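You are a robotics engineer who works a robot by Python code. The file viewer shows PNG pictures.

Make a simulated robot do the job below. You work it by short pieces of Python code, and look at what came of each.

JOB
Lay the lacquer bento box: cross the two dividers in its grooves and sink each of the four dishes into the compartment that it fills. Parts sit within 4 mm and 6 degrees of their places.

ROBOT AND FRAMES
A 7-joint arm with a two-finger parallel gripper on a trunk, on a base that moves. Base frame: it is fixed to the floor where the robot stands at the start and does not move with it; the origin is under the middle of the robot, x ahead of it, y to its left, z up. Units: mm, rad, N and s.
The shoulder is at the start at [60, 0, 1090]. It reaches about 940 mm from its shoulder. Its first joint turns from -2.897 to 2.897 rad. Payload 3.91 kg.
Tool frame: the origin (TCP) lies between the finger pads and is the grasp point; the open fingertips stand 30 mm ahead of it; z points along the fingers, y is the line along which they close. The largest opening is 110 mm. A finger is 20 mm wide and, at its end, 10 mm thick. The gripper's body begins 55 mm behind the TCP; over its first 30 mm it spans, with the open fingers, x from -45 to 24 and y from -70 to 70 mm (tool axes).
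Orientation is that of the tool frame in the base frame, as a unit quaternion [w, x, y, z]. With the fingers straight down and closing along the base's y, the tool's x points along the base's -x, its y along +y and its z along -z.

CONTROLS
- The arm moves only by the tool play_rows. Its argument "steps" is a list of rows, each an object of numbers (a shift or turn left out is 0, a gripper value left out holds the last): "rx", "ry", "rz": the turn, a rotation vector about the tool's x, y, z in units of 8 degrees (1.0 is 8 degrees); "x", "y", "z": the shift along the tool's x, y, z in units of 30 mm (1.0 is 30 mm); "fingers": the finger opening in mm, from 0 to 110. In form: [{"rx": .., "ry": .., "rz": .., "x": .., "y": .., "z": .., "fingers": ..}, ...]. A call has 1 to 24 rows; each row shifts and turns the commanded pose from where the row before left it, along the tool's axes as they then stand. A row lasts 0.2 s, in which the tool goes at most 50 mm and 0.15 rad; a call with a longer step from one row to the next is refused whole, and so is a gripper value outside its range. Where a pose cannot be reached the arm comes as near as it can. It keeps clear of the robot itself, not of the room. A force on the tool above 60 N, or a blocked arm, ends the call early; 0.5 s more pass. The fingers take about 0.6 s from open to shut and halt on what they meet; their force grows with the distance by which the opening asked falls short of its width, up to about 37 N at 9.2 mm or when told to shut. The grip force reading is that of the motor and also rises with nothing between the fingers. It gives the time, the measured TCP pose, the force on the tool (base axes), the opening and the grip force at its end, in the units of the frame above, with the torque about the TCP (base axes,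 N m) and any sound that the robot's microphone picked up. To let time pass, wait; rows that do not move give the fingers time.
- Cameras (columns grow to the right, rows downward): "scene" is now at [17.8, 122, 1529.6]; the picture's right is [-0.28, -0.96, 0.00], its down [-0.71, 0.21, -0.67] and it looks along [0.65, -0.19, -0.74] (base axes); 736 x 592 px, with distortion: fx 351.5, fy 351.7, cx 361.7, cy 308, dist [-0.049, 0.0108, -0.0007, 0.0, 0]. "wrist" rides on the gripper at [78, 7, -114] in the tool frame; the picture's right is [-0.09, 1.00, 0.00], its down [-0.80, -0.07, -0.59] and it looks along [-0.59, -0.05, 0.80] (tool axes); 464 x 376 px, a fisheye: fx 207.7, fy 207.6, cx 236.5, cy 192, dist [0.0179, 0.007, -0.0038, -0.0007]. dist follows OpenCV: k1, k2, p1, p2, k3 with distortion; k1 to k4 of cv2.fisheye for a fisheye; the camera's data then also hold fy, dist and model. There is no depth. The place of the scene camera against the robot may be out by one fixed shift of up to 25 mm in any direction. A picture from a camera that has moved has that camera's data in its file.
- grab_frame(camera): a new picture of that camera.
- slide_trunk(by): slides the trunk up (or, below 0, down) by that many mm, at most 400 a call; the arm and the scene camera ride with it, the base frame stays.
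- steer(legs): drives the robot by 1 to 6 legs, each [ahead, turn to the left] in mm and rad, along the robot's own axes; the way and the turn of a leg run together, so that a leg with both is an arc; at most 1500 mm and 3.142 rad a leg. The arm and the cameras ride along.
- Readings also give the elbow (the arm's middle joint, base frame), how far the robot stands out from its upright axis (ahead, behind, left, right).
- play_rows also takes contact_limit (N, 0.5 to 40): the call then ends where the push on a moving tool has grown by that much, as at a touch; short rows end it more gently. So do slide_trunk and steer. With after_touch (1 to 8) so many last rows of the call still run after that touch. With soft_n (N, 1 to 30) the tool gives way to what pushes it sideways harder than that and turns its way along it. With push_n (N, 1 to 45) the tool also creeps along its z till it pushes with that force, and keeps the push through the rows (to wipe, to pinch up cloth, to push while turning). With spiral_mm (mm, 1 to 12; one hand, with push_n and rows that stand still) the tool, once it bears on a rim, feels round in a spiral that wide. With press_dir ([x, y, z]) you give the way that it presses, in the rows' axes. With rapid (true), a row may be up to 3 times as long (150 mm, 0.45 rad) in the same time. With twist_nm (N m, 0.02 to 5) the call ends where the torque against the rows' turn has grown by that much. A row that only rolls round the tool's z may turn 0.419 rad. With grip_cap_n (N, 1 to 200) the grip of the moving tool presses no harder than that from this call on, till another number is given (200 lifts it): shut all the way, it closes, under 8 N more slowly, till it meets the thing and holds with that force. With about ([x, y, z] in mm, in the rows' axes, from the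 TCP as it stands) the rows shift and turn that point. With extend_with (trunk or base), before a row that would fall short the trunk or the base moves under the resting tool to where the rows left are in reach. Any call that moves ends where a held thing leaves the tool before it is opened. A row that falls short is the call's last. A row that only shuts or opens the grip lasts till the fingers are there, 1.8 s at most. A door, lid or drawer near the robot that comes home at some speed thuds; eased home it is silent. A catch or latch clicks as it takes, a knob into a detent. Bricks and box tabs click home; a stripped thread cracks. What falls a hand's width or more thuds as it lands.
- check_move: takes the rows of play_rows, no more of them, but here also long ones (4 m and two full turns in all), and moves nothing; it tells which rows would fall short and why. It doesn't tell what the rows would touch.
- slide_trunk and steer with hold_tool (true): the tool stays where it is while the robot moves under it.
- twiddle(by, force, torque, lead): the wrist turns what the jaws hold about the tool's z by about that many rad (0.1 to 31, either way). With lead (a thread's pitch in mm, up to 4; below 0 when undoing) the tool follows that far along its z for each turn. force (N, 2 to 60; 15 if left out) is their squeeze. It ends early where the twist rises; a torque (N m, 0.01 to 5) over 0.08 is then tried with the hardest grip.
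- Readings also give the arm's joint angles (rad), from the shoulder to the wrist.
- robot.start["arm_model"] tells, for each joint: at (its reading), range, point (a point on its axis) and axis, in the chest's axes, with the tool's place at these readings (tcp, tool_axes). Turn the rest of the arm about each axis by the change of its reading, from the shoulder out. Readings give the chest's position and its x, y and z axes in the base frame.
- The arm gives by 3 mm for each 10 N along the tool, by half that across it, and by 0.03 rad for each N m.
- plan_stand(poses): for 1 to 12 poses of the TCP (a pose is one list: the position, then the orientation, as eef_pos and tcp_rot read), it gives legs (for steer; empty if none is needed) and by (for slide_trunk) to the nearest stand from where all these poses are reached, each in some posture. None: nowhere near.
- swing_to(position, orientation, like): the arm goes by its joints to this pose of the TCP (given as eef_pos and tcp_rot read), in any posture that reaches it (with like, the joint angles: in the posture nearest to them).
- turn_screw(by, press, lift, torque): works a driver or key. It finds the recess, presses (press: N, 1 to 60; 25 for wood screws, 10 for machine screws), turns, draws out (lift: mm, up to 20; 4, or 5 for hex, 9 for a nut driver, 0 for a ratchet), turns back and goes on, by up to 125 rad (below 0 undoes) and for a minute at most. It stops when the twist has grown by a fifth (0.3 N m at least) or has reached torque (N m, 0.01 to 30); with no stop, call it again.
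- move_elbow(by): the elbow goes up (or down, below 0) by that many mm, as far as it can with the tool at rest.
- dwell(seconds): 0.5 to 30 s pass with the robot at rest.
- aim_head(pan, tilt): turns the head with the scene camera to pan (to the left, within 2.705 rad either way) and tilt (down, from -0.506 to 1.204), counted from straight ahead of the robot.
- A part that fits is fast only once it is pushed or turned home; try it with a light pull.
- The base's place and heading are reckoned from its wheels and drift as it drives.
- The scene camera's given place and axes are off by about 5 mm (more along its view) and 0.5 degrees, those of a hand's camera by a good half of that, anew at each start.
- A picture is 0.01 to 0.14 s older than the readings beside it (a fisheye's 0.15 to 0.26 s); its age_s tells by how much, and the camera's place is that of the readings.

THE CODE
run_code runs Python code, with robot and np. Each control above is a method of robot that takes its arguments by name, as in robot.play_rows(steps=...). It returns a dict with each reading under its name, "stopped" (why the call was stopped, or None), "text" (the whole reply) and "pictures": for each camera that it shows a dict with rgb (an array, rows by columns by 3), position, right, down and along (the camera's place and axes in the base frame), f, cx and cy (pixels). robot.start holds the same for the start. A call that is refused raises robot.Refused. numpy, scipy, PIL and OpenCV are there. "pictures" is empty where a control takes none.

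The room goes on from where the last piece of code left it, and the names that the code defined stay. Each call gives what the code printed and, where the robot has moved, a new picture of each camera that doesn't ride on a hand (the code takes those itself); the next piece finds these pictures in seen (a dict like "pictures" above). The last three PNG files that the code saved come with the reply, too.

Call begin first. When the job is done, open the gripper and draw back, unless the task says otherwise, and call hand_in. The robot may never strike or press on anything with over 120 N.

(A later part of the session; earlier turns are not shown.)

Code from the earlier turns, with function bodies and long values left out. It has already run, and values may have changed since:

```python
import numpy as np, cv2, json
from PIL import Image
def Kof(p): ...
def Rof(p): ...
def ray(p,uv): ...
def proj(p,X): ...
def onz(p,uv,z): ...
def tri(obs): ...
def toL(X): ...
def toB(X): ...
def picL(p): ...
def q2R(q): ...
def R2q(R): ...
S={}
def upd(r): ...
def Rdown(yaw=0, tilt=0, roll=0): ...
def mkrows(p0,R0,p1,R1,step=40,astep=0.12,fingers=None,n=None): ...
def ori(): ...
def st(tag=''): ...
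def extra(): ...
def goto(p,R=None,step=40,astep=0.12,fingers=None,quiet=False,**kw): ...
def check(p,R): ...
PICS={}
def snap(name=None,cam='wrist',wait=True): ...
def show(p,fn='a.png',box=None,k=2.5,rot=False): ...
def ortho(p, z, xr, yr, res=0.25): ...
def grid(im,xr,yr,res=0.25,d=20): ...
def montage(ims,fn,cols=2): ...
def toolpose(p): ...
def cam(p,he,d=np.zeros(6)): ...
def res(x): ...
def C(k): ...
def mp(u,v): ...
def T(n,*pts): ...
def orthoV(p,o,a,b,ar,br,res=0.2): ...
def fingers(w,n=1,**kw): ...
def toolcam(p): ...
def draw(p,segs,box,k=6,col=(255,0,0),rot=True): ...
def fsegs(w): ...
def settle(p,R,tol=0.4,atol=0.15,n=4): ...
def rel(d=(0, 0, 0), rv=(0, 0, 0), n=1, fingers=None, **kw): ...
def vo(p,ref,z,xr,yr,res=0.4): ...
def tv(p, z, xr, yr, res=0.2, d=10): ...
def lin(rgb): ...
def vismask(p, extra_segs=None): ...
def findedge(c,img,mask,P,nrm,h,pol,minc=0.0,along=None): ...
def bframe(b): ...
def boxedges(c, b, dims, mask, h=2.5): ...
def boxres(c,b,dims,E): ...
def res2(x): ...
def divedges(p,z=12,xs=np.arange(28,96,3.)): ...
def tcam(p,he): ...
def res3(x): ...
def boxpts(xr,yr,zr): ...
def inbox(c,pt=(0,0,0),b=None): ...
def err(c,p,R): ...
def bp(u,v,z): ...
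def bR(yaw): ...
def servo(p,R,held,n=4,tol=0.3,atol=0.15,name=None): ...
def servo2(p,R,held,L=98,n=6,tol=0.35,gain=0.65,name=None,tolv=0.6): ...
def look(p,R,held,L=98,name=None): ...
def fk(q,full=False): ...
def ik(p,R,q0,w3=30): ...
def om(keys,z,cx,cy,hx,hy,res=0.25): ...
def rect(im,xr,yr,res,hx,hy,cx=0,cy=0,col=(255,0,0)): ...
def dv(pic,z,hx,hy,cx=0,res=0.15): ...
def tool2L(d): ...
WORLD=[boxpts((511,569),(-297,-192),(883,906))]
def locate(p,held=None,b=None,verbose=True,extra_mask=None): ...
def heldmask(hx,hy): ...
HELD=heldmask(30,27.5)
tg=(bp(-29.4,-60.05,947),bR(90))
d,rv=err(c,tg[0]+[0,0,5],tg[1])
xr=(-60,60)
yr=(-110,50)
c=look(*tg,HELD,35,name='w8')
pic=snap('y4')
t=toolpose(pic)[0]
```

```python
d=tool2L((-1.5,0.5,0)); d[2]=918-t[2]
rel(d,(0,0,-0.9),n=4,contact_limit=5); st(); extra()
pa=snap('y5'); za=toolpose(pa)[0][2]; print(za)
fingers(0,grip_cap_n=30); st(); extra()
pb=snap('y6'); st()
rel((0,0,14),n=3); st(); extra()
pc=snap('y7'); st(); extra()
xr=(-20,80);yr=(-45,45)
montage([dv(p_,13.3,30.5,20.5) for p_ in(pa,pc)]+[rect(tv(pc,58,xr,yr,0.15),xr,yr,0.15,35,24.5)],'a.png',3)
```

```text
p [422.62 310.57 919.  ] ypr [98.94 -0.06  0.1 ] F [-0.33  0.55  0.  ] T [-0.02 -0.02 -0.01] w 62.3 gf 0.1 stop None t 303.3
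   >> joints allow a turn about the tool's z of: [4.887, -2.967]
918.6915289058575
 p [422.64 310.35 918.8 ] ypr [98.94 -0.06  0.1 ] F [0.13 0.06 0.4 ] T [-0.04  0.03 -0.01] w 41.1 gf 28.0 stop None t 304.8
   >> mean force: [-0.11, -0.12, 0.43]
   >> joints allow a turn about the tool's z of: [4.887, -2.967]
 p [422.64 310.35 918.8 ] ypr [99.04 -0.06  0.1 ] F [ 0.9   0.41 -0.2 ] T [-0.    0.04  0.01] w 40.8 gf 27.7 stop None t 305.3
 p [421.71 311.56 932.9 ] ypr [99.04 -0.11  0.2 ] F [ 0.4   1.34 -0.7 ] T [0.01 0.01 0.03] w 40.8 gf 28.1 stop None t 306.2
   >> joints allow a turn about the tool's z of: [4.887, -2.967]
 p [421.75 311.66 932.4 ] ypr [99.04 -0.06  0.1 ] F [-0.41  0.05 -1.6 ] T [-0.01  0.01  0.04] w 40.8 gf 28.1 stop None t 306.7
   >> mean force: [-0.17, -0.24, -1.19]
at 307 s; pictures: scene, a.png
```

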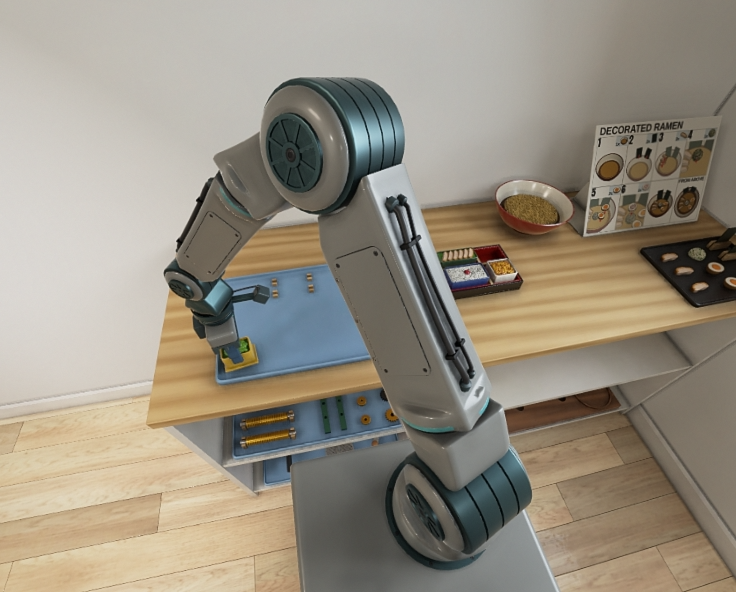

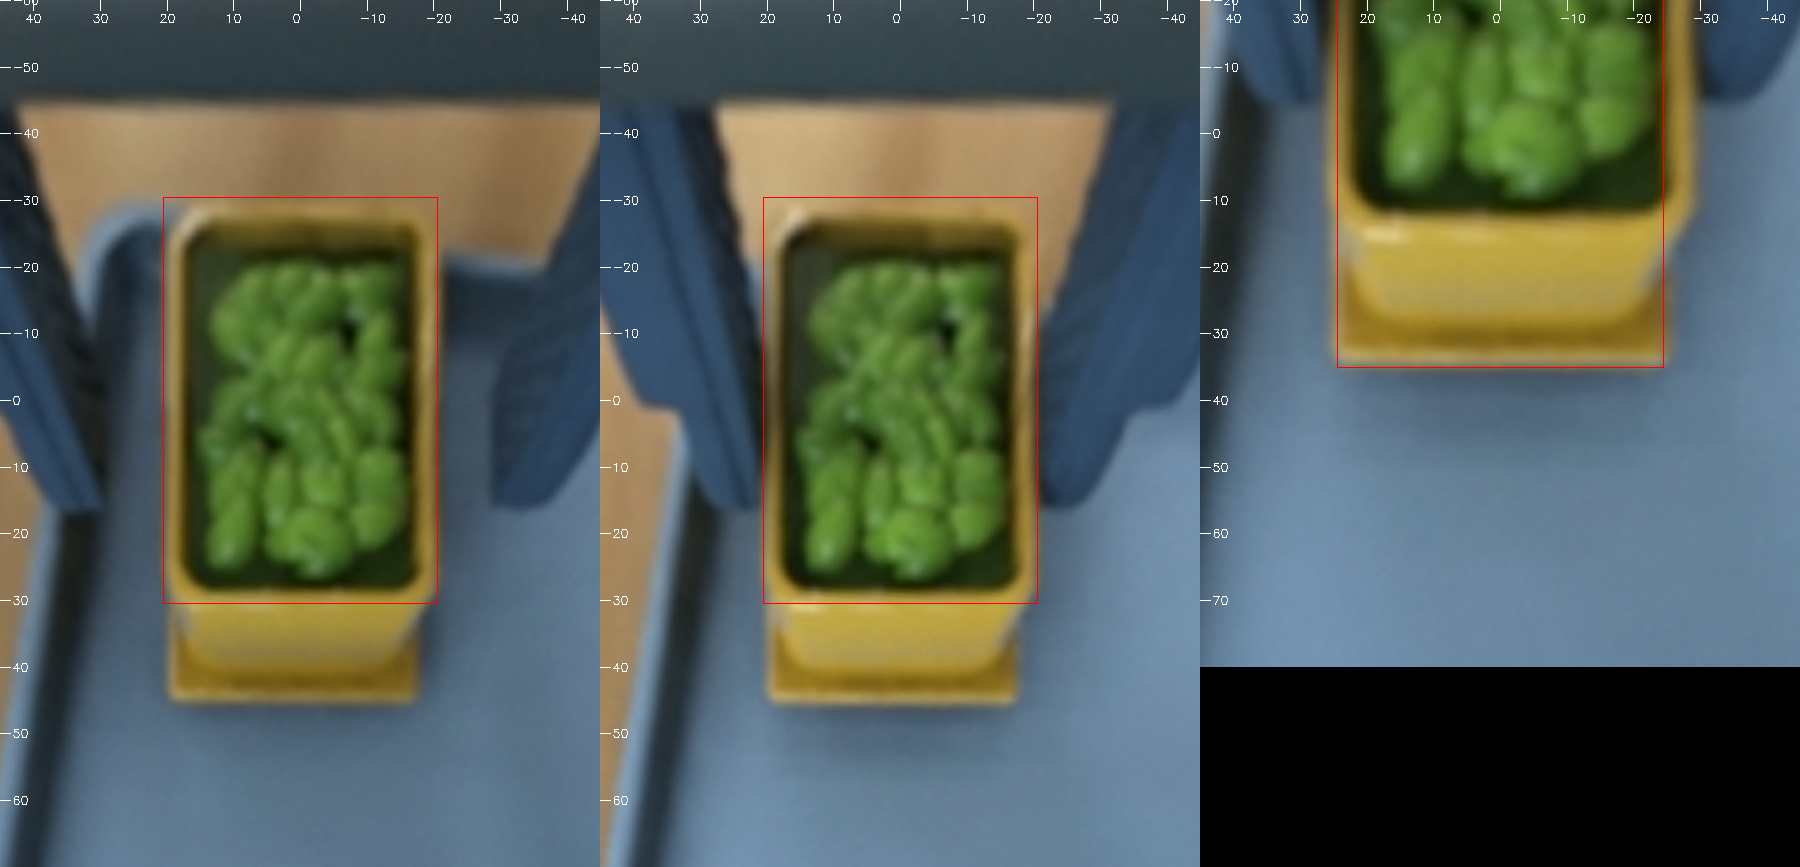

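```python
HELD=heldmask(30,20.5)
rel((0,0,68),n=4); st()
tg=(bp(36.1,-59.05,947.5),bR(90))
goto([500,0,1000],Rdown(95),step=25,quiet=True)
goto(tg[0]+[0,0,47],tg[1],step=25,astep=0.08)
pic=snap('y8'); c=locate(pic,HELD); d,rv=err(c,tg[0]+[0,0,5],tg[1]); print(d,rv); rel(d,rv*[0,0,1],n=3,contact_limit=4); st()
c=servo2(*tg,HELD,L=35,n=4,tol=0.6,tolv=0.55,name='y9'); c=locate(PICS['y9'],HELD); st()
pic=PICS['y9']; xr=(-60,60);yr=(-45,115)
Image.fromarray(rect(tv(pic,61,xr,yr,0.15),xr,yr,0.15,35,24.5,0.3,-0.2)).save('a.png')
```

```text
p [ 423.04  309.99 1000.7 ] ypr [99.04 -0.11  0.2 ] F [ 0.23  0.88 -1.7 ] T [ 0.01  0.02 -0.03] w 40.8 gf 27.7 stop None t 308.0
goto p [ 605.67 -343.01  994.5 ] ypr [89.82  0.09  0.07] F [ 0.5  -0.08 -1.5 ] T [-0.    0.02  0.  ] w 40.8 gf 27.4 stop None t 315.2
   >> joints allow a turn about the tool's z of: [5.585, -1.222]
  locate n 60 [17, 6, 37, 0] med 0.13 d [ 0.54 -0.57 -0.21] [ 0.02  0.   -0.05]
[ -1.38   1.36 -41.4 ] [0.07 0.04 0.17]
 p [ 604.72 -340.73  953.1 ] ypr [89.82  0.09  0.07] F [-0.22  0.83 -1.5 ] T [0.03 0.02 0.01] w 40.8 gf 28.3 stop None t 317.8
err [ 0.34  0.08 -4.93] [0.11 0.08 0.23] worst 0.47
err [ 1.17 -0.7   0.1 ] [-0.11 -0.37 -0.27] worst 1.33
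err [ 0.6  -0.02  0.05] [ 0.02  0.07 -0.27] worst 0.76
err [0.44 0.18 0.2 ] [0.02 0.08 0.2 ] worst 0.57
  locate n 48 [5, 6, 37, 0] med 0.12 d [ 0.45 -0.75 -0.5 ] [ 0.01 -0.03 -0.17]
 p [ 604.35 -341.98  947.3 ] ypr [89.88  0.03  0.16] F [ 0.27 -0.42 -2.  ] T [ 0.03 -0.01 -0.04] w 40.8 gf 27.6 stop None t 322.0
at 322 s; pictures: scene, a.png
```

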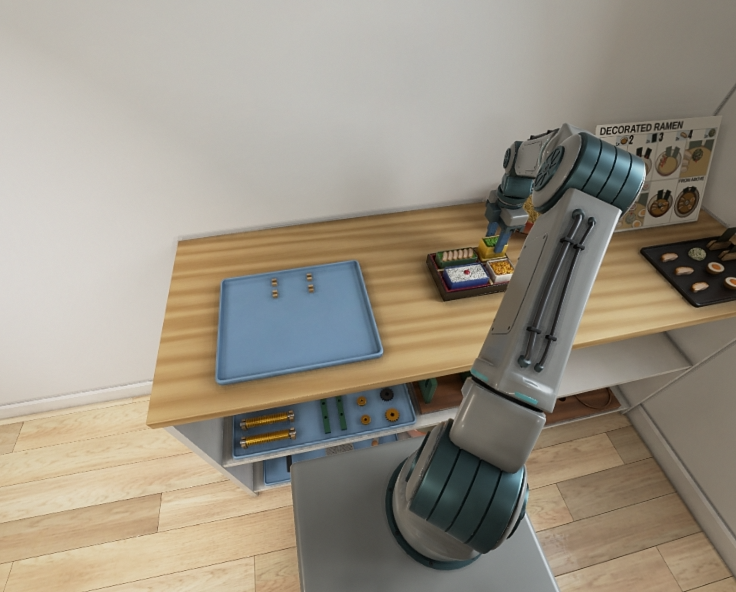

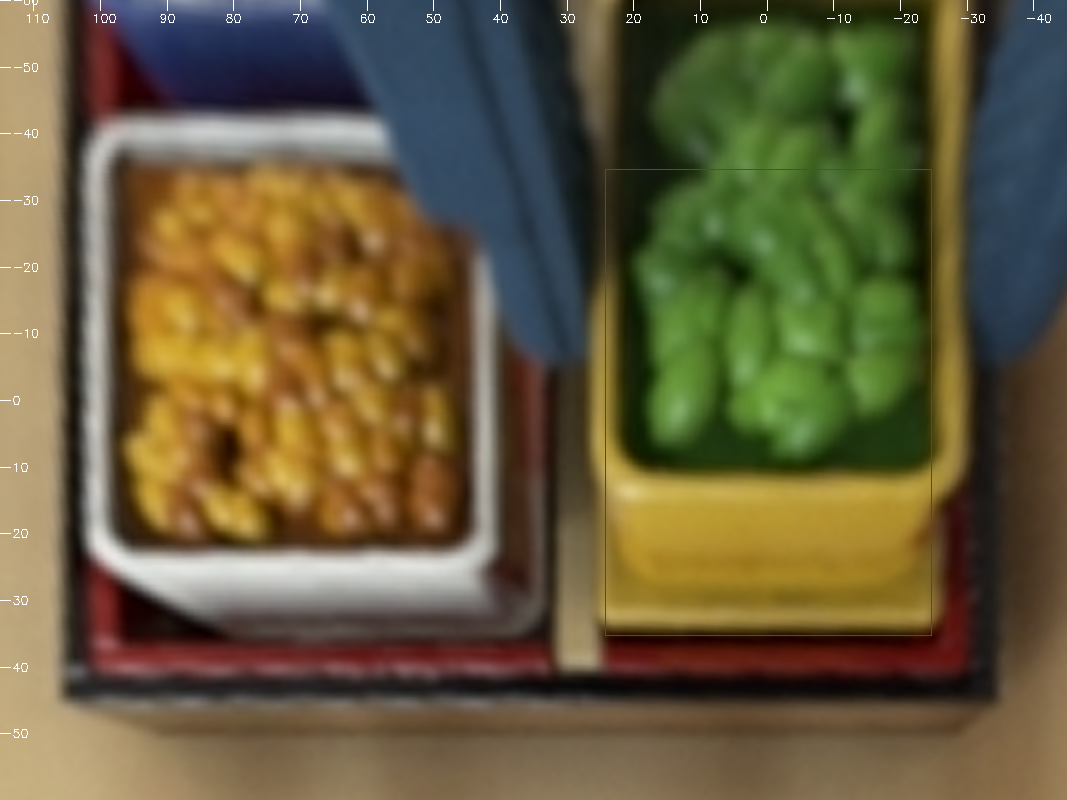

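```python
rel((0.55,0.0,0)); c=look(*tg,HELD,35)
rel((0,0,-10),n=8,contact_limit=3); st(); extra()
if not S['r']['stopped']:
    rel((0,0,-23),n=20,contact_limit=4); st(); extra()
c=look(*tg,HELD,35,name='y10'); print(c['tp']); extra(); st()
show(PICS['y10'],'b.png',rot=True,k=2)
```

```text
err [0.55 0.21 0.3 ] [0.02 0.09 0.23] worst 0.69
 p [ 605.29 -340.62  937.1 ] ypr [89.88  0.03  0.16] F [ 0.06  0.73 -1.3 ] T [-0.    0.02 -0.01] w 40.8 gf 27.8 stop None t 324.9
   >> joints allow a turn about the tool's z of: [5.585, -1.222]
 p [ 605.72 -342.6   919.7 ] ypr [89.88 -0.07  0.09] F [-0.76 -0.89 -1.  ] T [-0.03  0.03 -0.02] w 40.8 gf 27.9 stop stopped in row 20: the force on the tool changed by as much as was asked; the commanded pose now lies on the row's line, as far along as the tool got t 329.6
   >> joints allow a turn about the tool's z of: [5.585, -1.396]
   >> stopped in row 20: the force on the tool changed by as much as was asked; the commanded pose now lies on the row's line, as far along as the tool got
err [-0.46  0.75 28.65] [-0.01  0.14 -0.02] worst 0.4
[ 605.35 -343.06  918.85]
   >> mean force: [0.25, -0.1, -1.89]
 p [ 605.81 -342.64  919.9 ] ypr [89.88  0.03  0.16] F [ 0.29  0.21 -1.3 ] T [ 0.01 -0.01  0.  ] w 40.8 gf 28.0 stop None t 330.1
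at 330 s; pictures: scene, b.png
```

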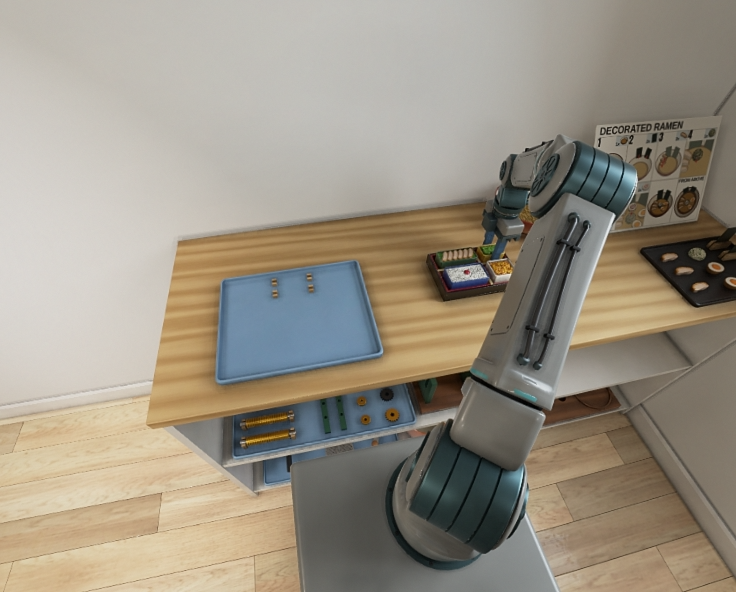

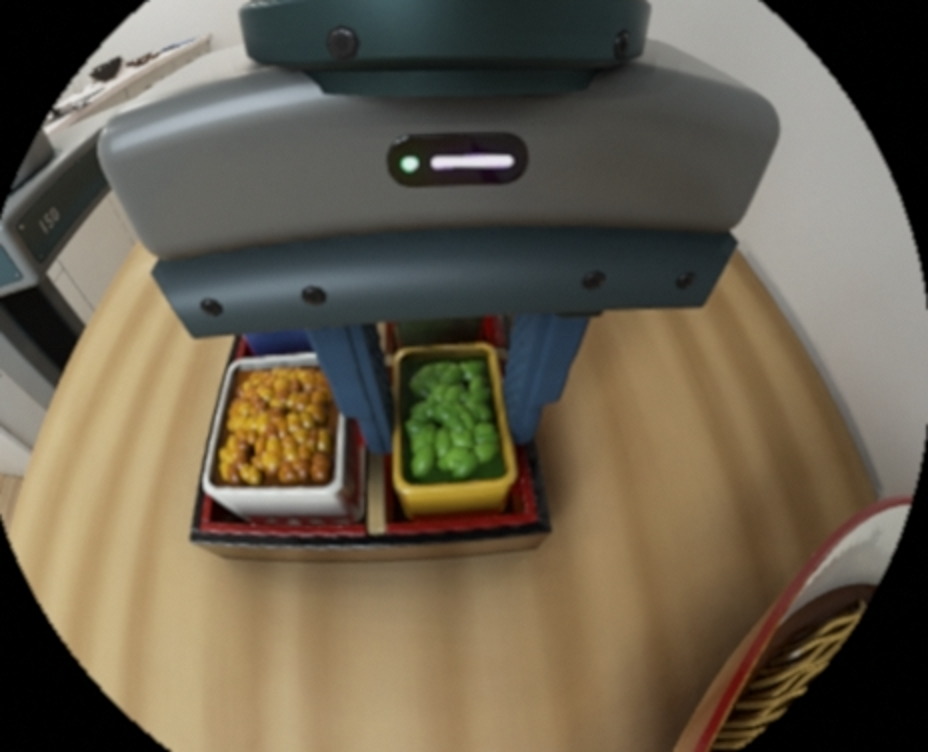

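```python
rel((0,0,-0.9)); upd(robot.dwell(seconds=0.5)); st(); extra()
fingers(46.3); st(); extra()
rel((0,0,30),n=4,contact_limit=4); st(); extra()
rel((0,0,40),n=2); fingers(110)
goto([635,-283,990],Rdown(0),quiet=True); snap('f1')
goto([545,-283,985],Rdown(0,-25),quiet=True); snap('f2')
goto([570,-240,995],Rdown(90),quiet=True); snap('f3')
WORLD.append(boxpts((583,627),(-375,-310),(883,907)))
CF={k:locate(PICS[k]) for k in('f1','f2','f3')}
xr=(490,650);yr=(-400,-170)
def ov(k,z):
    im=grid(ortho(CF[k],z,xr,yr,0.3),xr,yr,0.3,10)
    for (u,hu) in((-28.9,27.7),(36.3,20.4)):
        for (v,hv) in((39.15,50.5),(-59.35,30.5)):
            P=bp(u,v,0); cv2.rectangle(im,(int(round((yr[1]-P[1]-hv)/0.3)),int(round((xr[1]-P[0]-hu)/0.3))),(int(round((yr[1]-P[1]+hv)/0.3)),int(round((xr[1]-P[0]+hu)/0.3))),(0,255,255),1)
    return im
montage([ov('f1',903.7),ov('f2',903.7),ov('f3',903.7),grid(ortho(CF['f1'],883.3,xr,yr,0.3),xr,yr,0.3,10)],'a.png'); show(PICS['f2'],'b.png',rot=True,k=2.5)
```

```text
p [ 606.04 -341.76  918.1 ] ypr [89.88 -0.04  0.25] F [ 1.02 -0.71  2.4 ] T [ 0.07 -0.03  0.01] w 40.8 gf 27.2 stop None t 331.0
   >> mean force: [0.71, -0.38, 1.3]
 p [ 604.74 -341.8   917.2 ] ypr [89.82 -0.07  0.09] F [-0.18 -0.47  0.6 ] T [ 0.03 -0.06 -0.01] w 46.1 gf 0.0 stop None t 331.6
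   >> mean force: [0.23, -0.29, 0.91]
   >> joints allow a turn about the tool's z of: [5.585, -1.396]
 p [ 605.58 -341.27  948.8 ] ypr [89.72  0.03  0.16] F [0.33 0.3  0.  ] T [0.03 0.01 0.03] w 46.1 gf 0.1 stop None t 333.2
   >> joints allow a turn about the tool's z of: [5.585, -1.222]
  locate n 84 [37, 41, 3, 3] med 0.09 d [-0.51  0.18 -0.1 ] [ 0.02  0.   -0.15]
  locate n 73 [59, 2, 5, 7] med 0.11 d [-0.71  0.59  0.27] [ 0.02  0.03 -0.14]
  locate n 132 [63, 63, 2, 4] med 0.08 d [-0.96 -0.23 -0.35] [0.05 0.01 0.03]
at 344 s; pictures: scene, a.png, b.png
```

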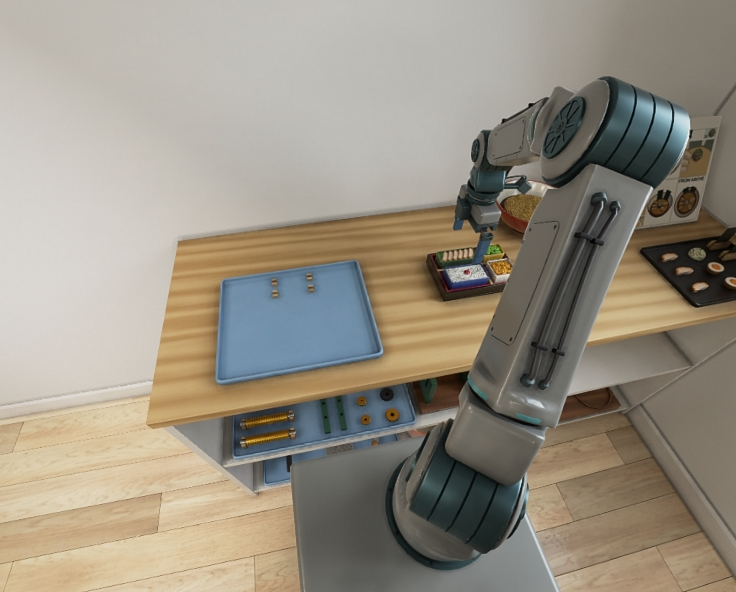

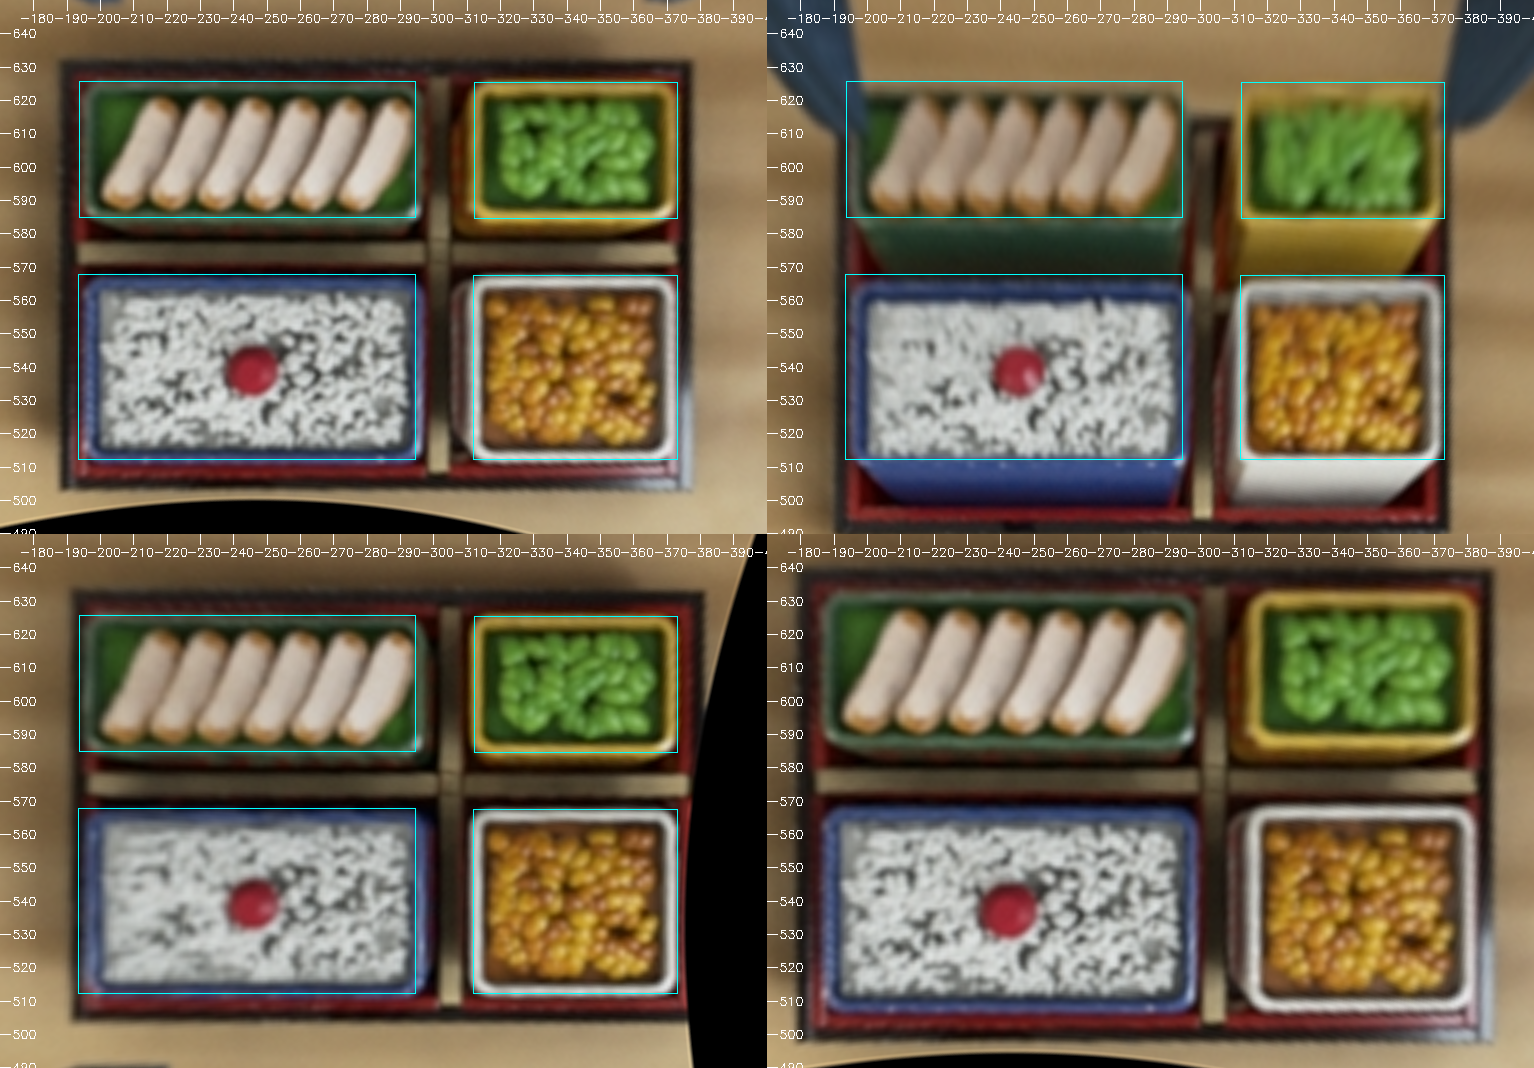

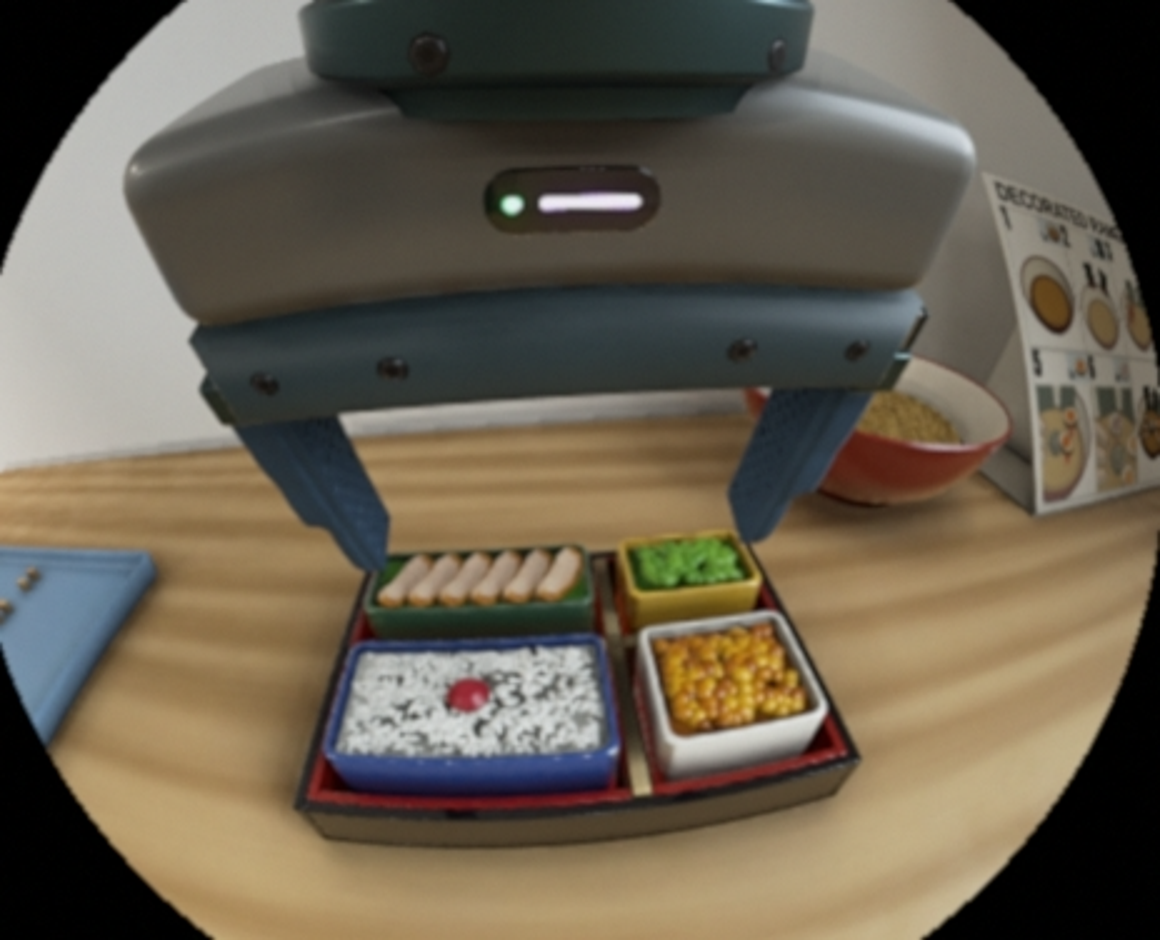

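```python
rel((0,0,90),n=3)
goto([430,-60,1150],Rdown(0))
goto([400,200,1150],Rdown(0))
upd(robot.dwell(seconds=1)); st()
f=robot.grab_frame(camera='scene')['pictures']['scene']
Image.fromarray(f['rgb']).crop((400,160,736,340)).resize((1344,720),Image.LANCZOS).save('a.png')
```

```text
goto p [ 429.57  -60.05 1150.1 ] ypr [-0.29  0.21 -0.15] F [-0.36 -0.4  -0.4 ] T [-0.01 -0.01  0.  ] w 110.1 gf 0.2 stop None t 348.2
   >> joints allow a turn about the tool's z of: [3.142, -2.793]
goto p [ 402.1  199.1 1149.2] ypr [-0.07  0.23 -0.04] F [-0.28  0.11 -0.3 ] T [-0.03  0.02  0.01] w 110.1 gf 0.0 stop None t 350.7
   >> joints allow a turn about the tool's z of: [2.443, -4.712]
 p [ 402.04  199.23 1149.1 ] ypr [-0.07  0.23 -0.04] F [ 0.35  0.08 -0.2 ] T [ 0.03 -0.01  0.02] w 110.1 gf 0.0 stop None t 351.7
at 352 s; pictures: scene, a.png
```

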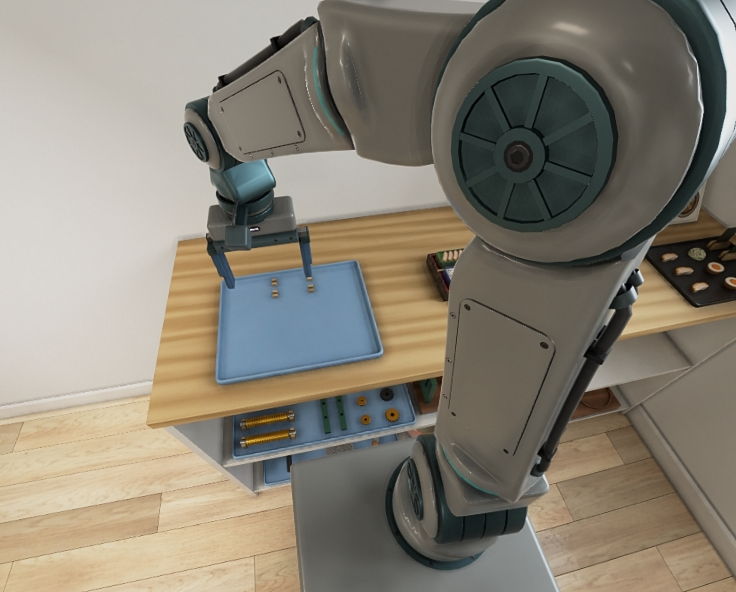

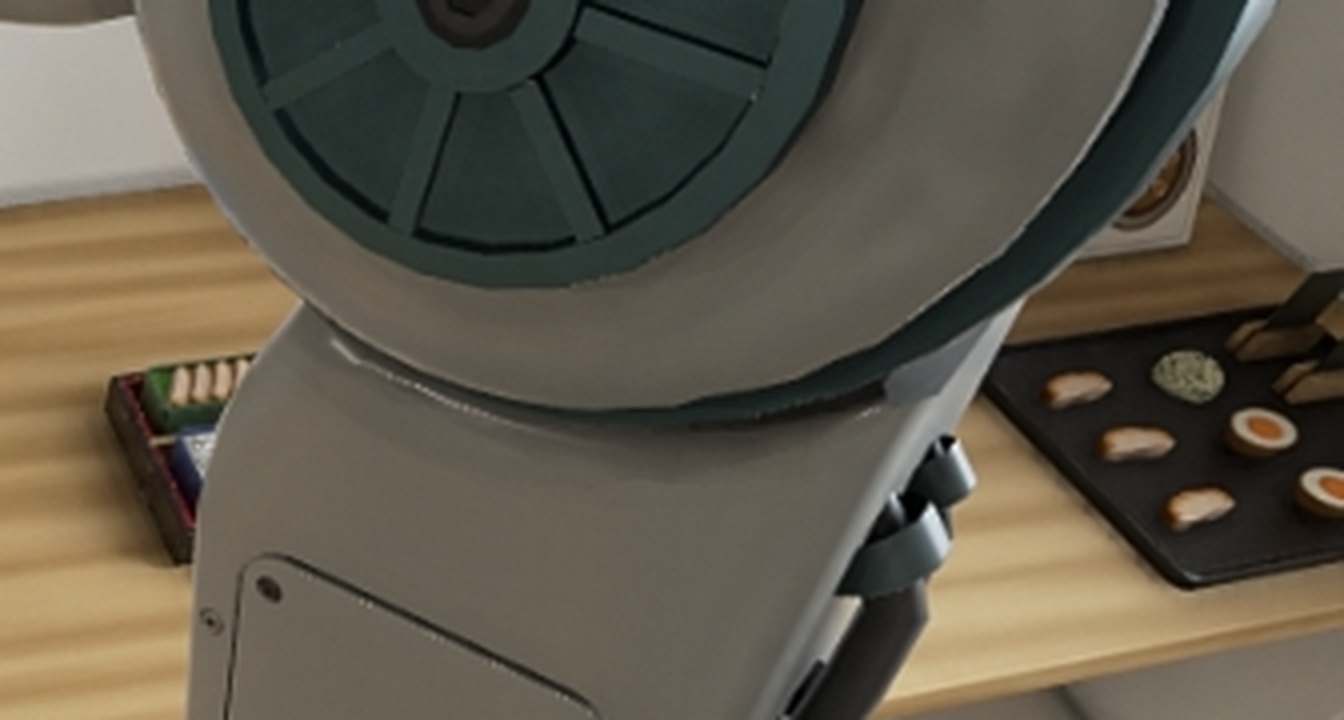

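```python
goto([520,320,1070],Rdown(0))
upd(robot.dwell(seconds=1)); st()
f=robot.grab_frame(camera='scene')['pictures']['scene']
Image.fromarray(f['rgb']).crop((400,160,736,340)).resize((1344,720),Image.LANCZOS).save('a.png')
```

```text
goto p [ 520.52  320.78 1070.7 ] ypr [-0.07  0.04  0.23] F [0.66 0.61 0.8 ] T [ 0.02 -0.02  0.  ] w 110.1 gf 0.0 stop None t 353.1
   >> joints allow a turn about the tool's z of: [3.142, -4.363]
 p [ 518.79  320.15 1070.  ] ypr [-0.07 -0.09  0.13] F [-0.19  0.07  0.2 ] T [-0.01 -0.01  0.01] w 110.1 gf 0.0 stop None t 354.1
at 354 s; pictures: scene, a.png
```

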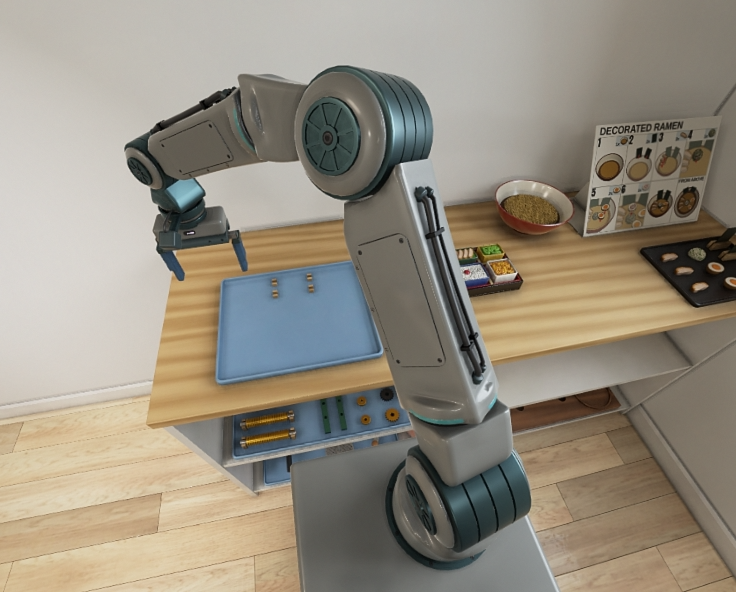

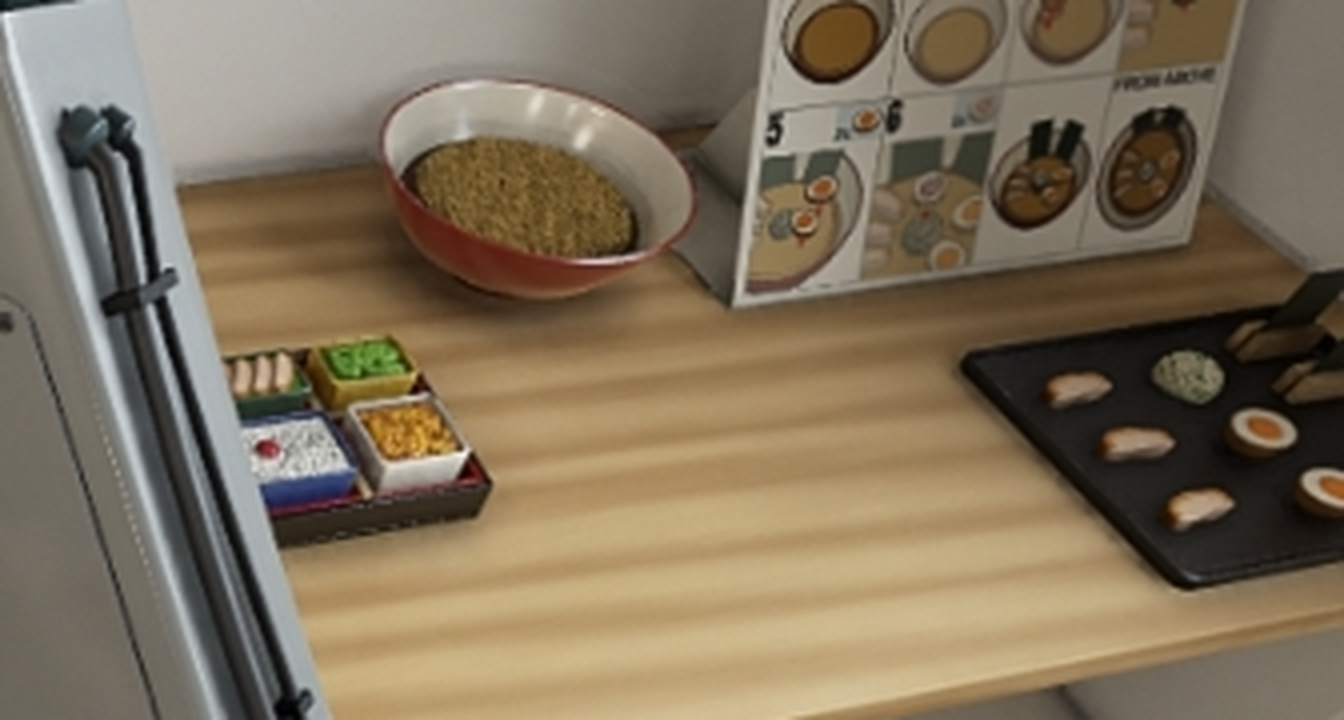

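Request:
hand_in()

```text
Handed in.
```

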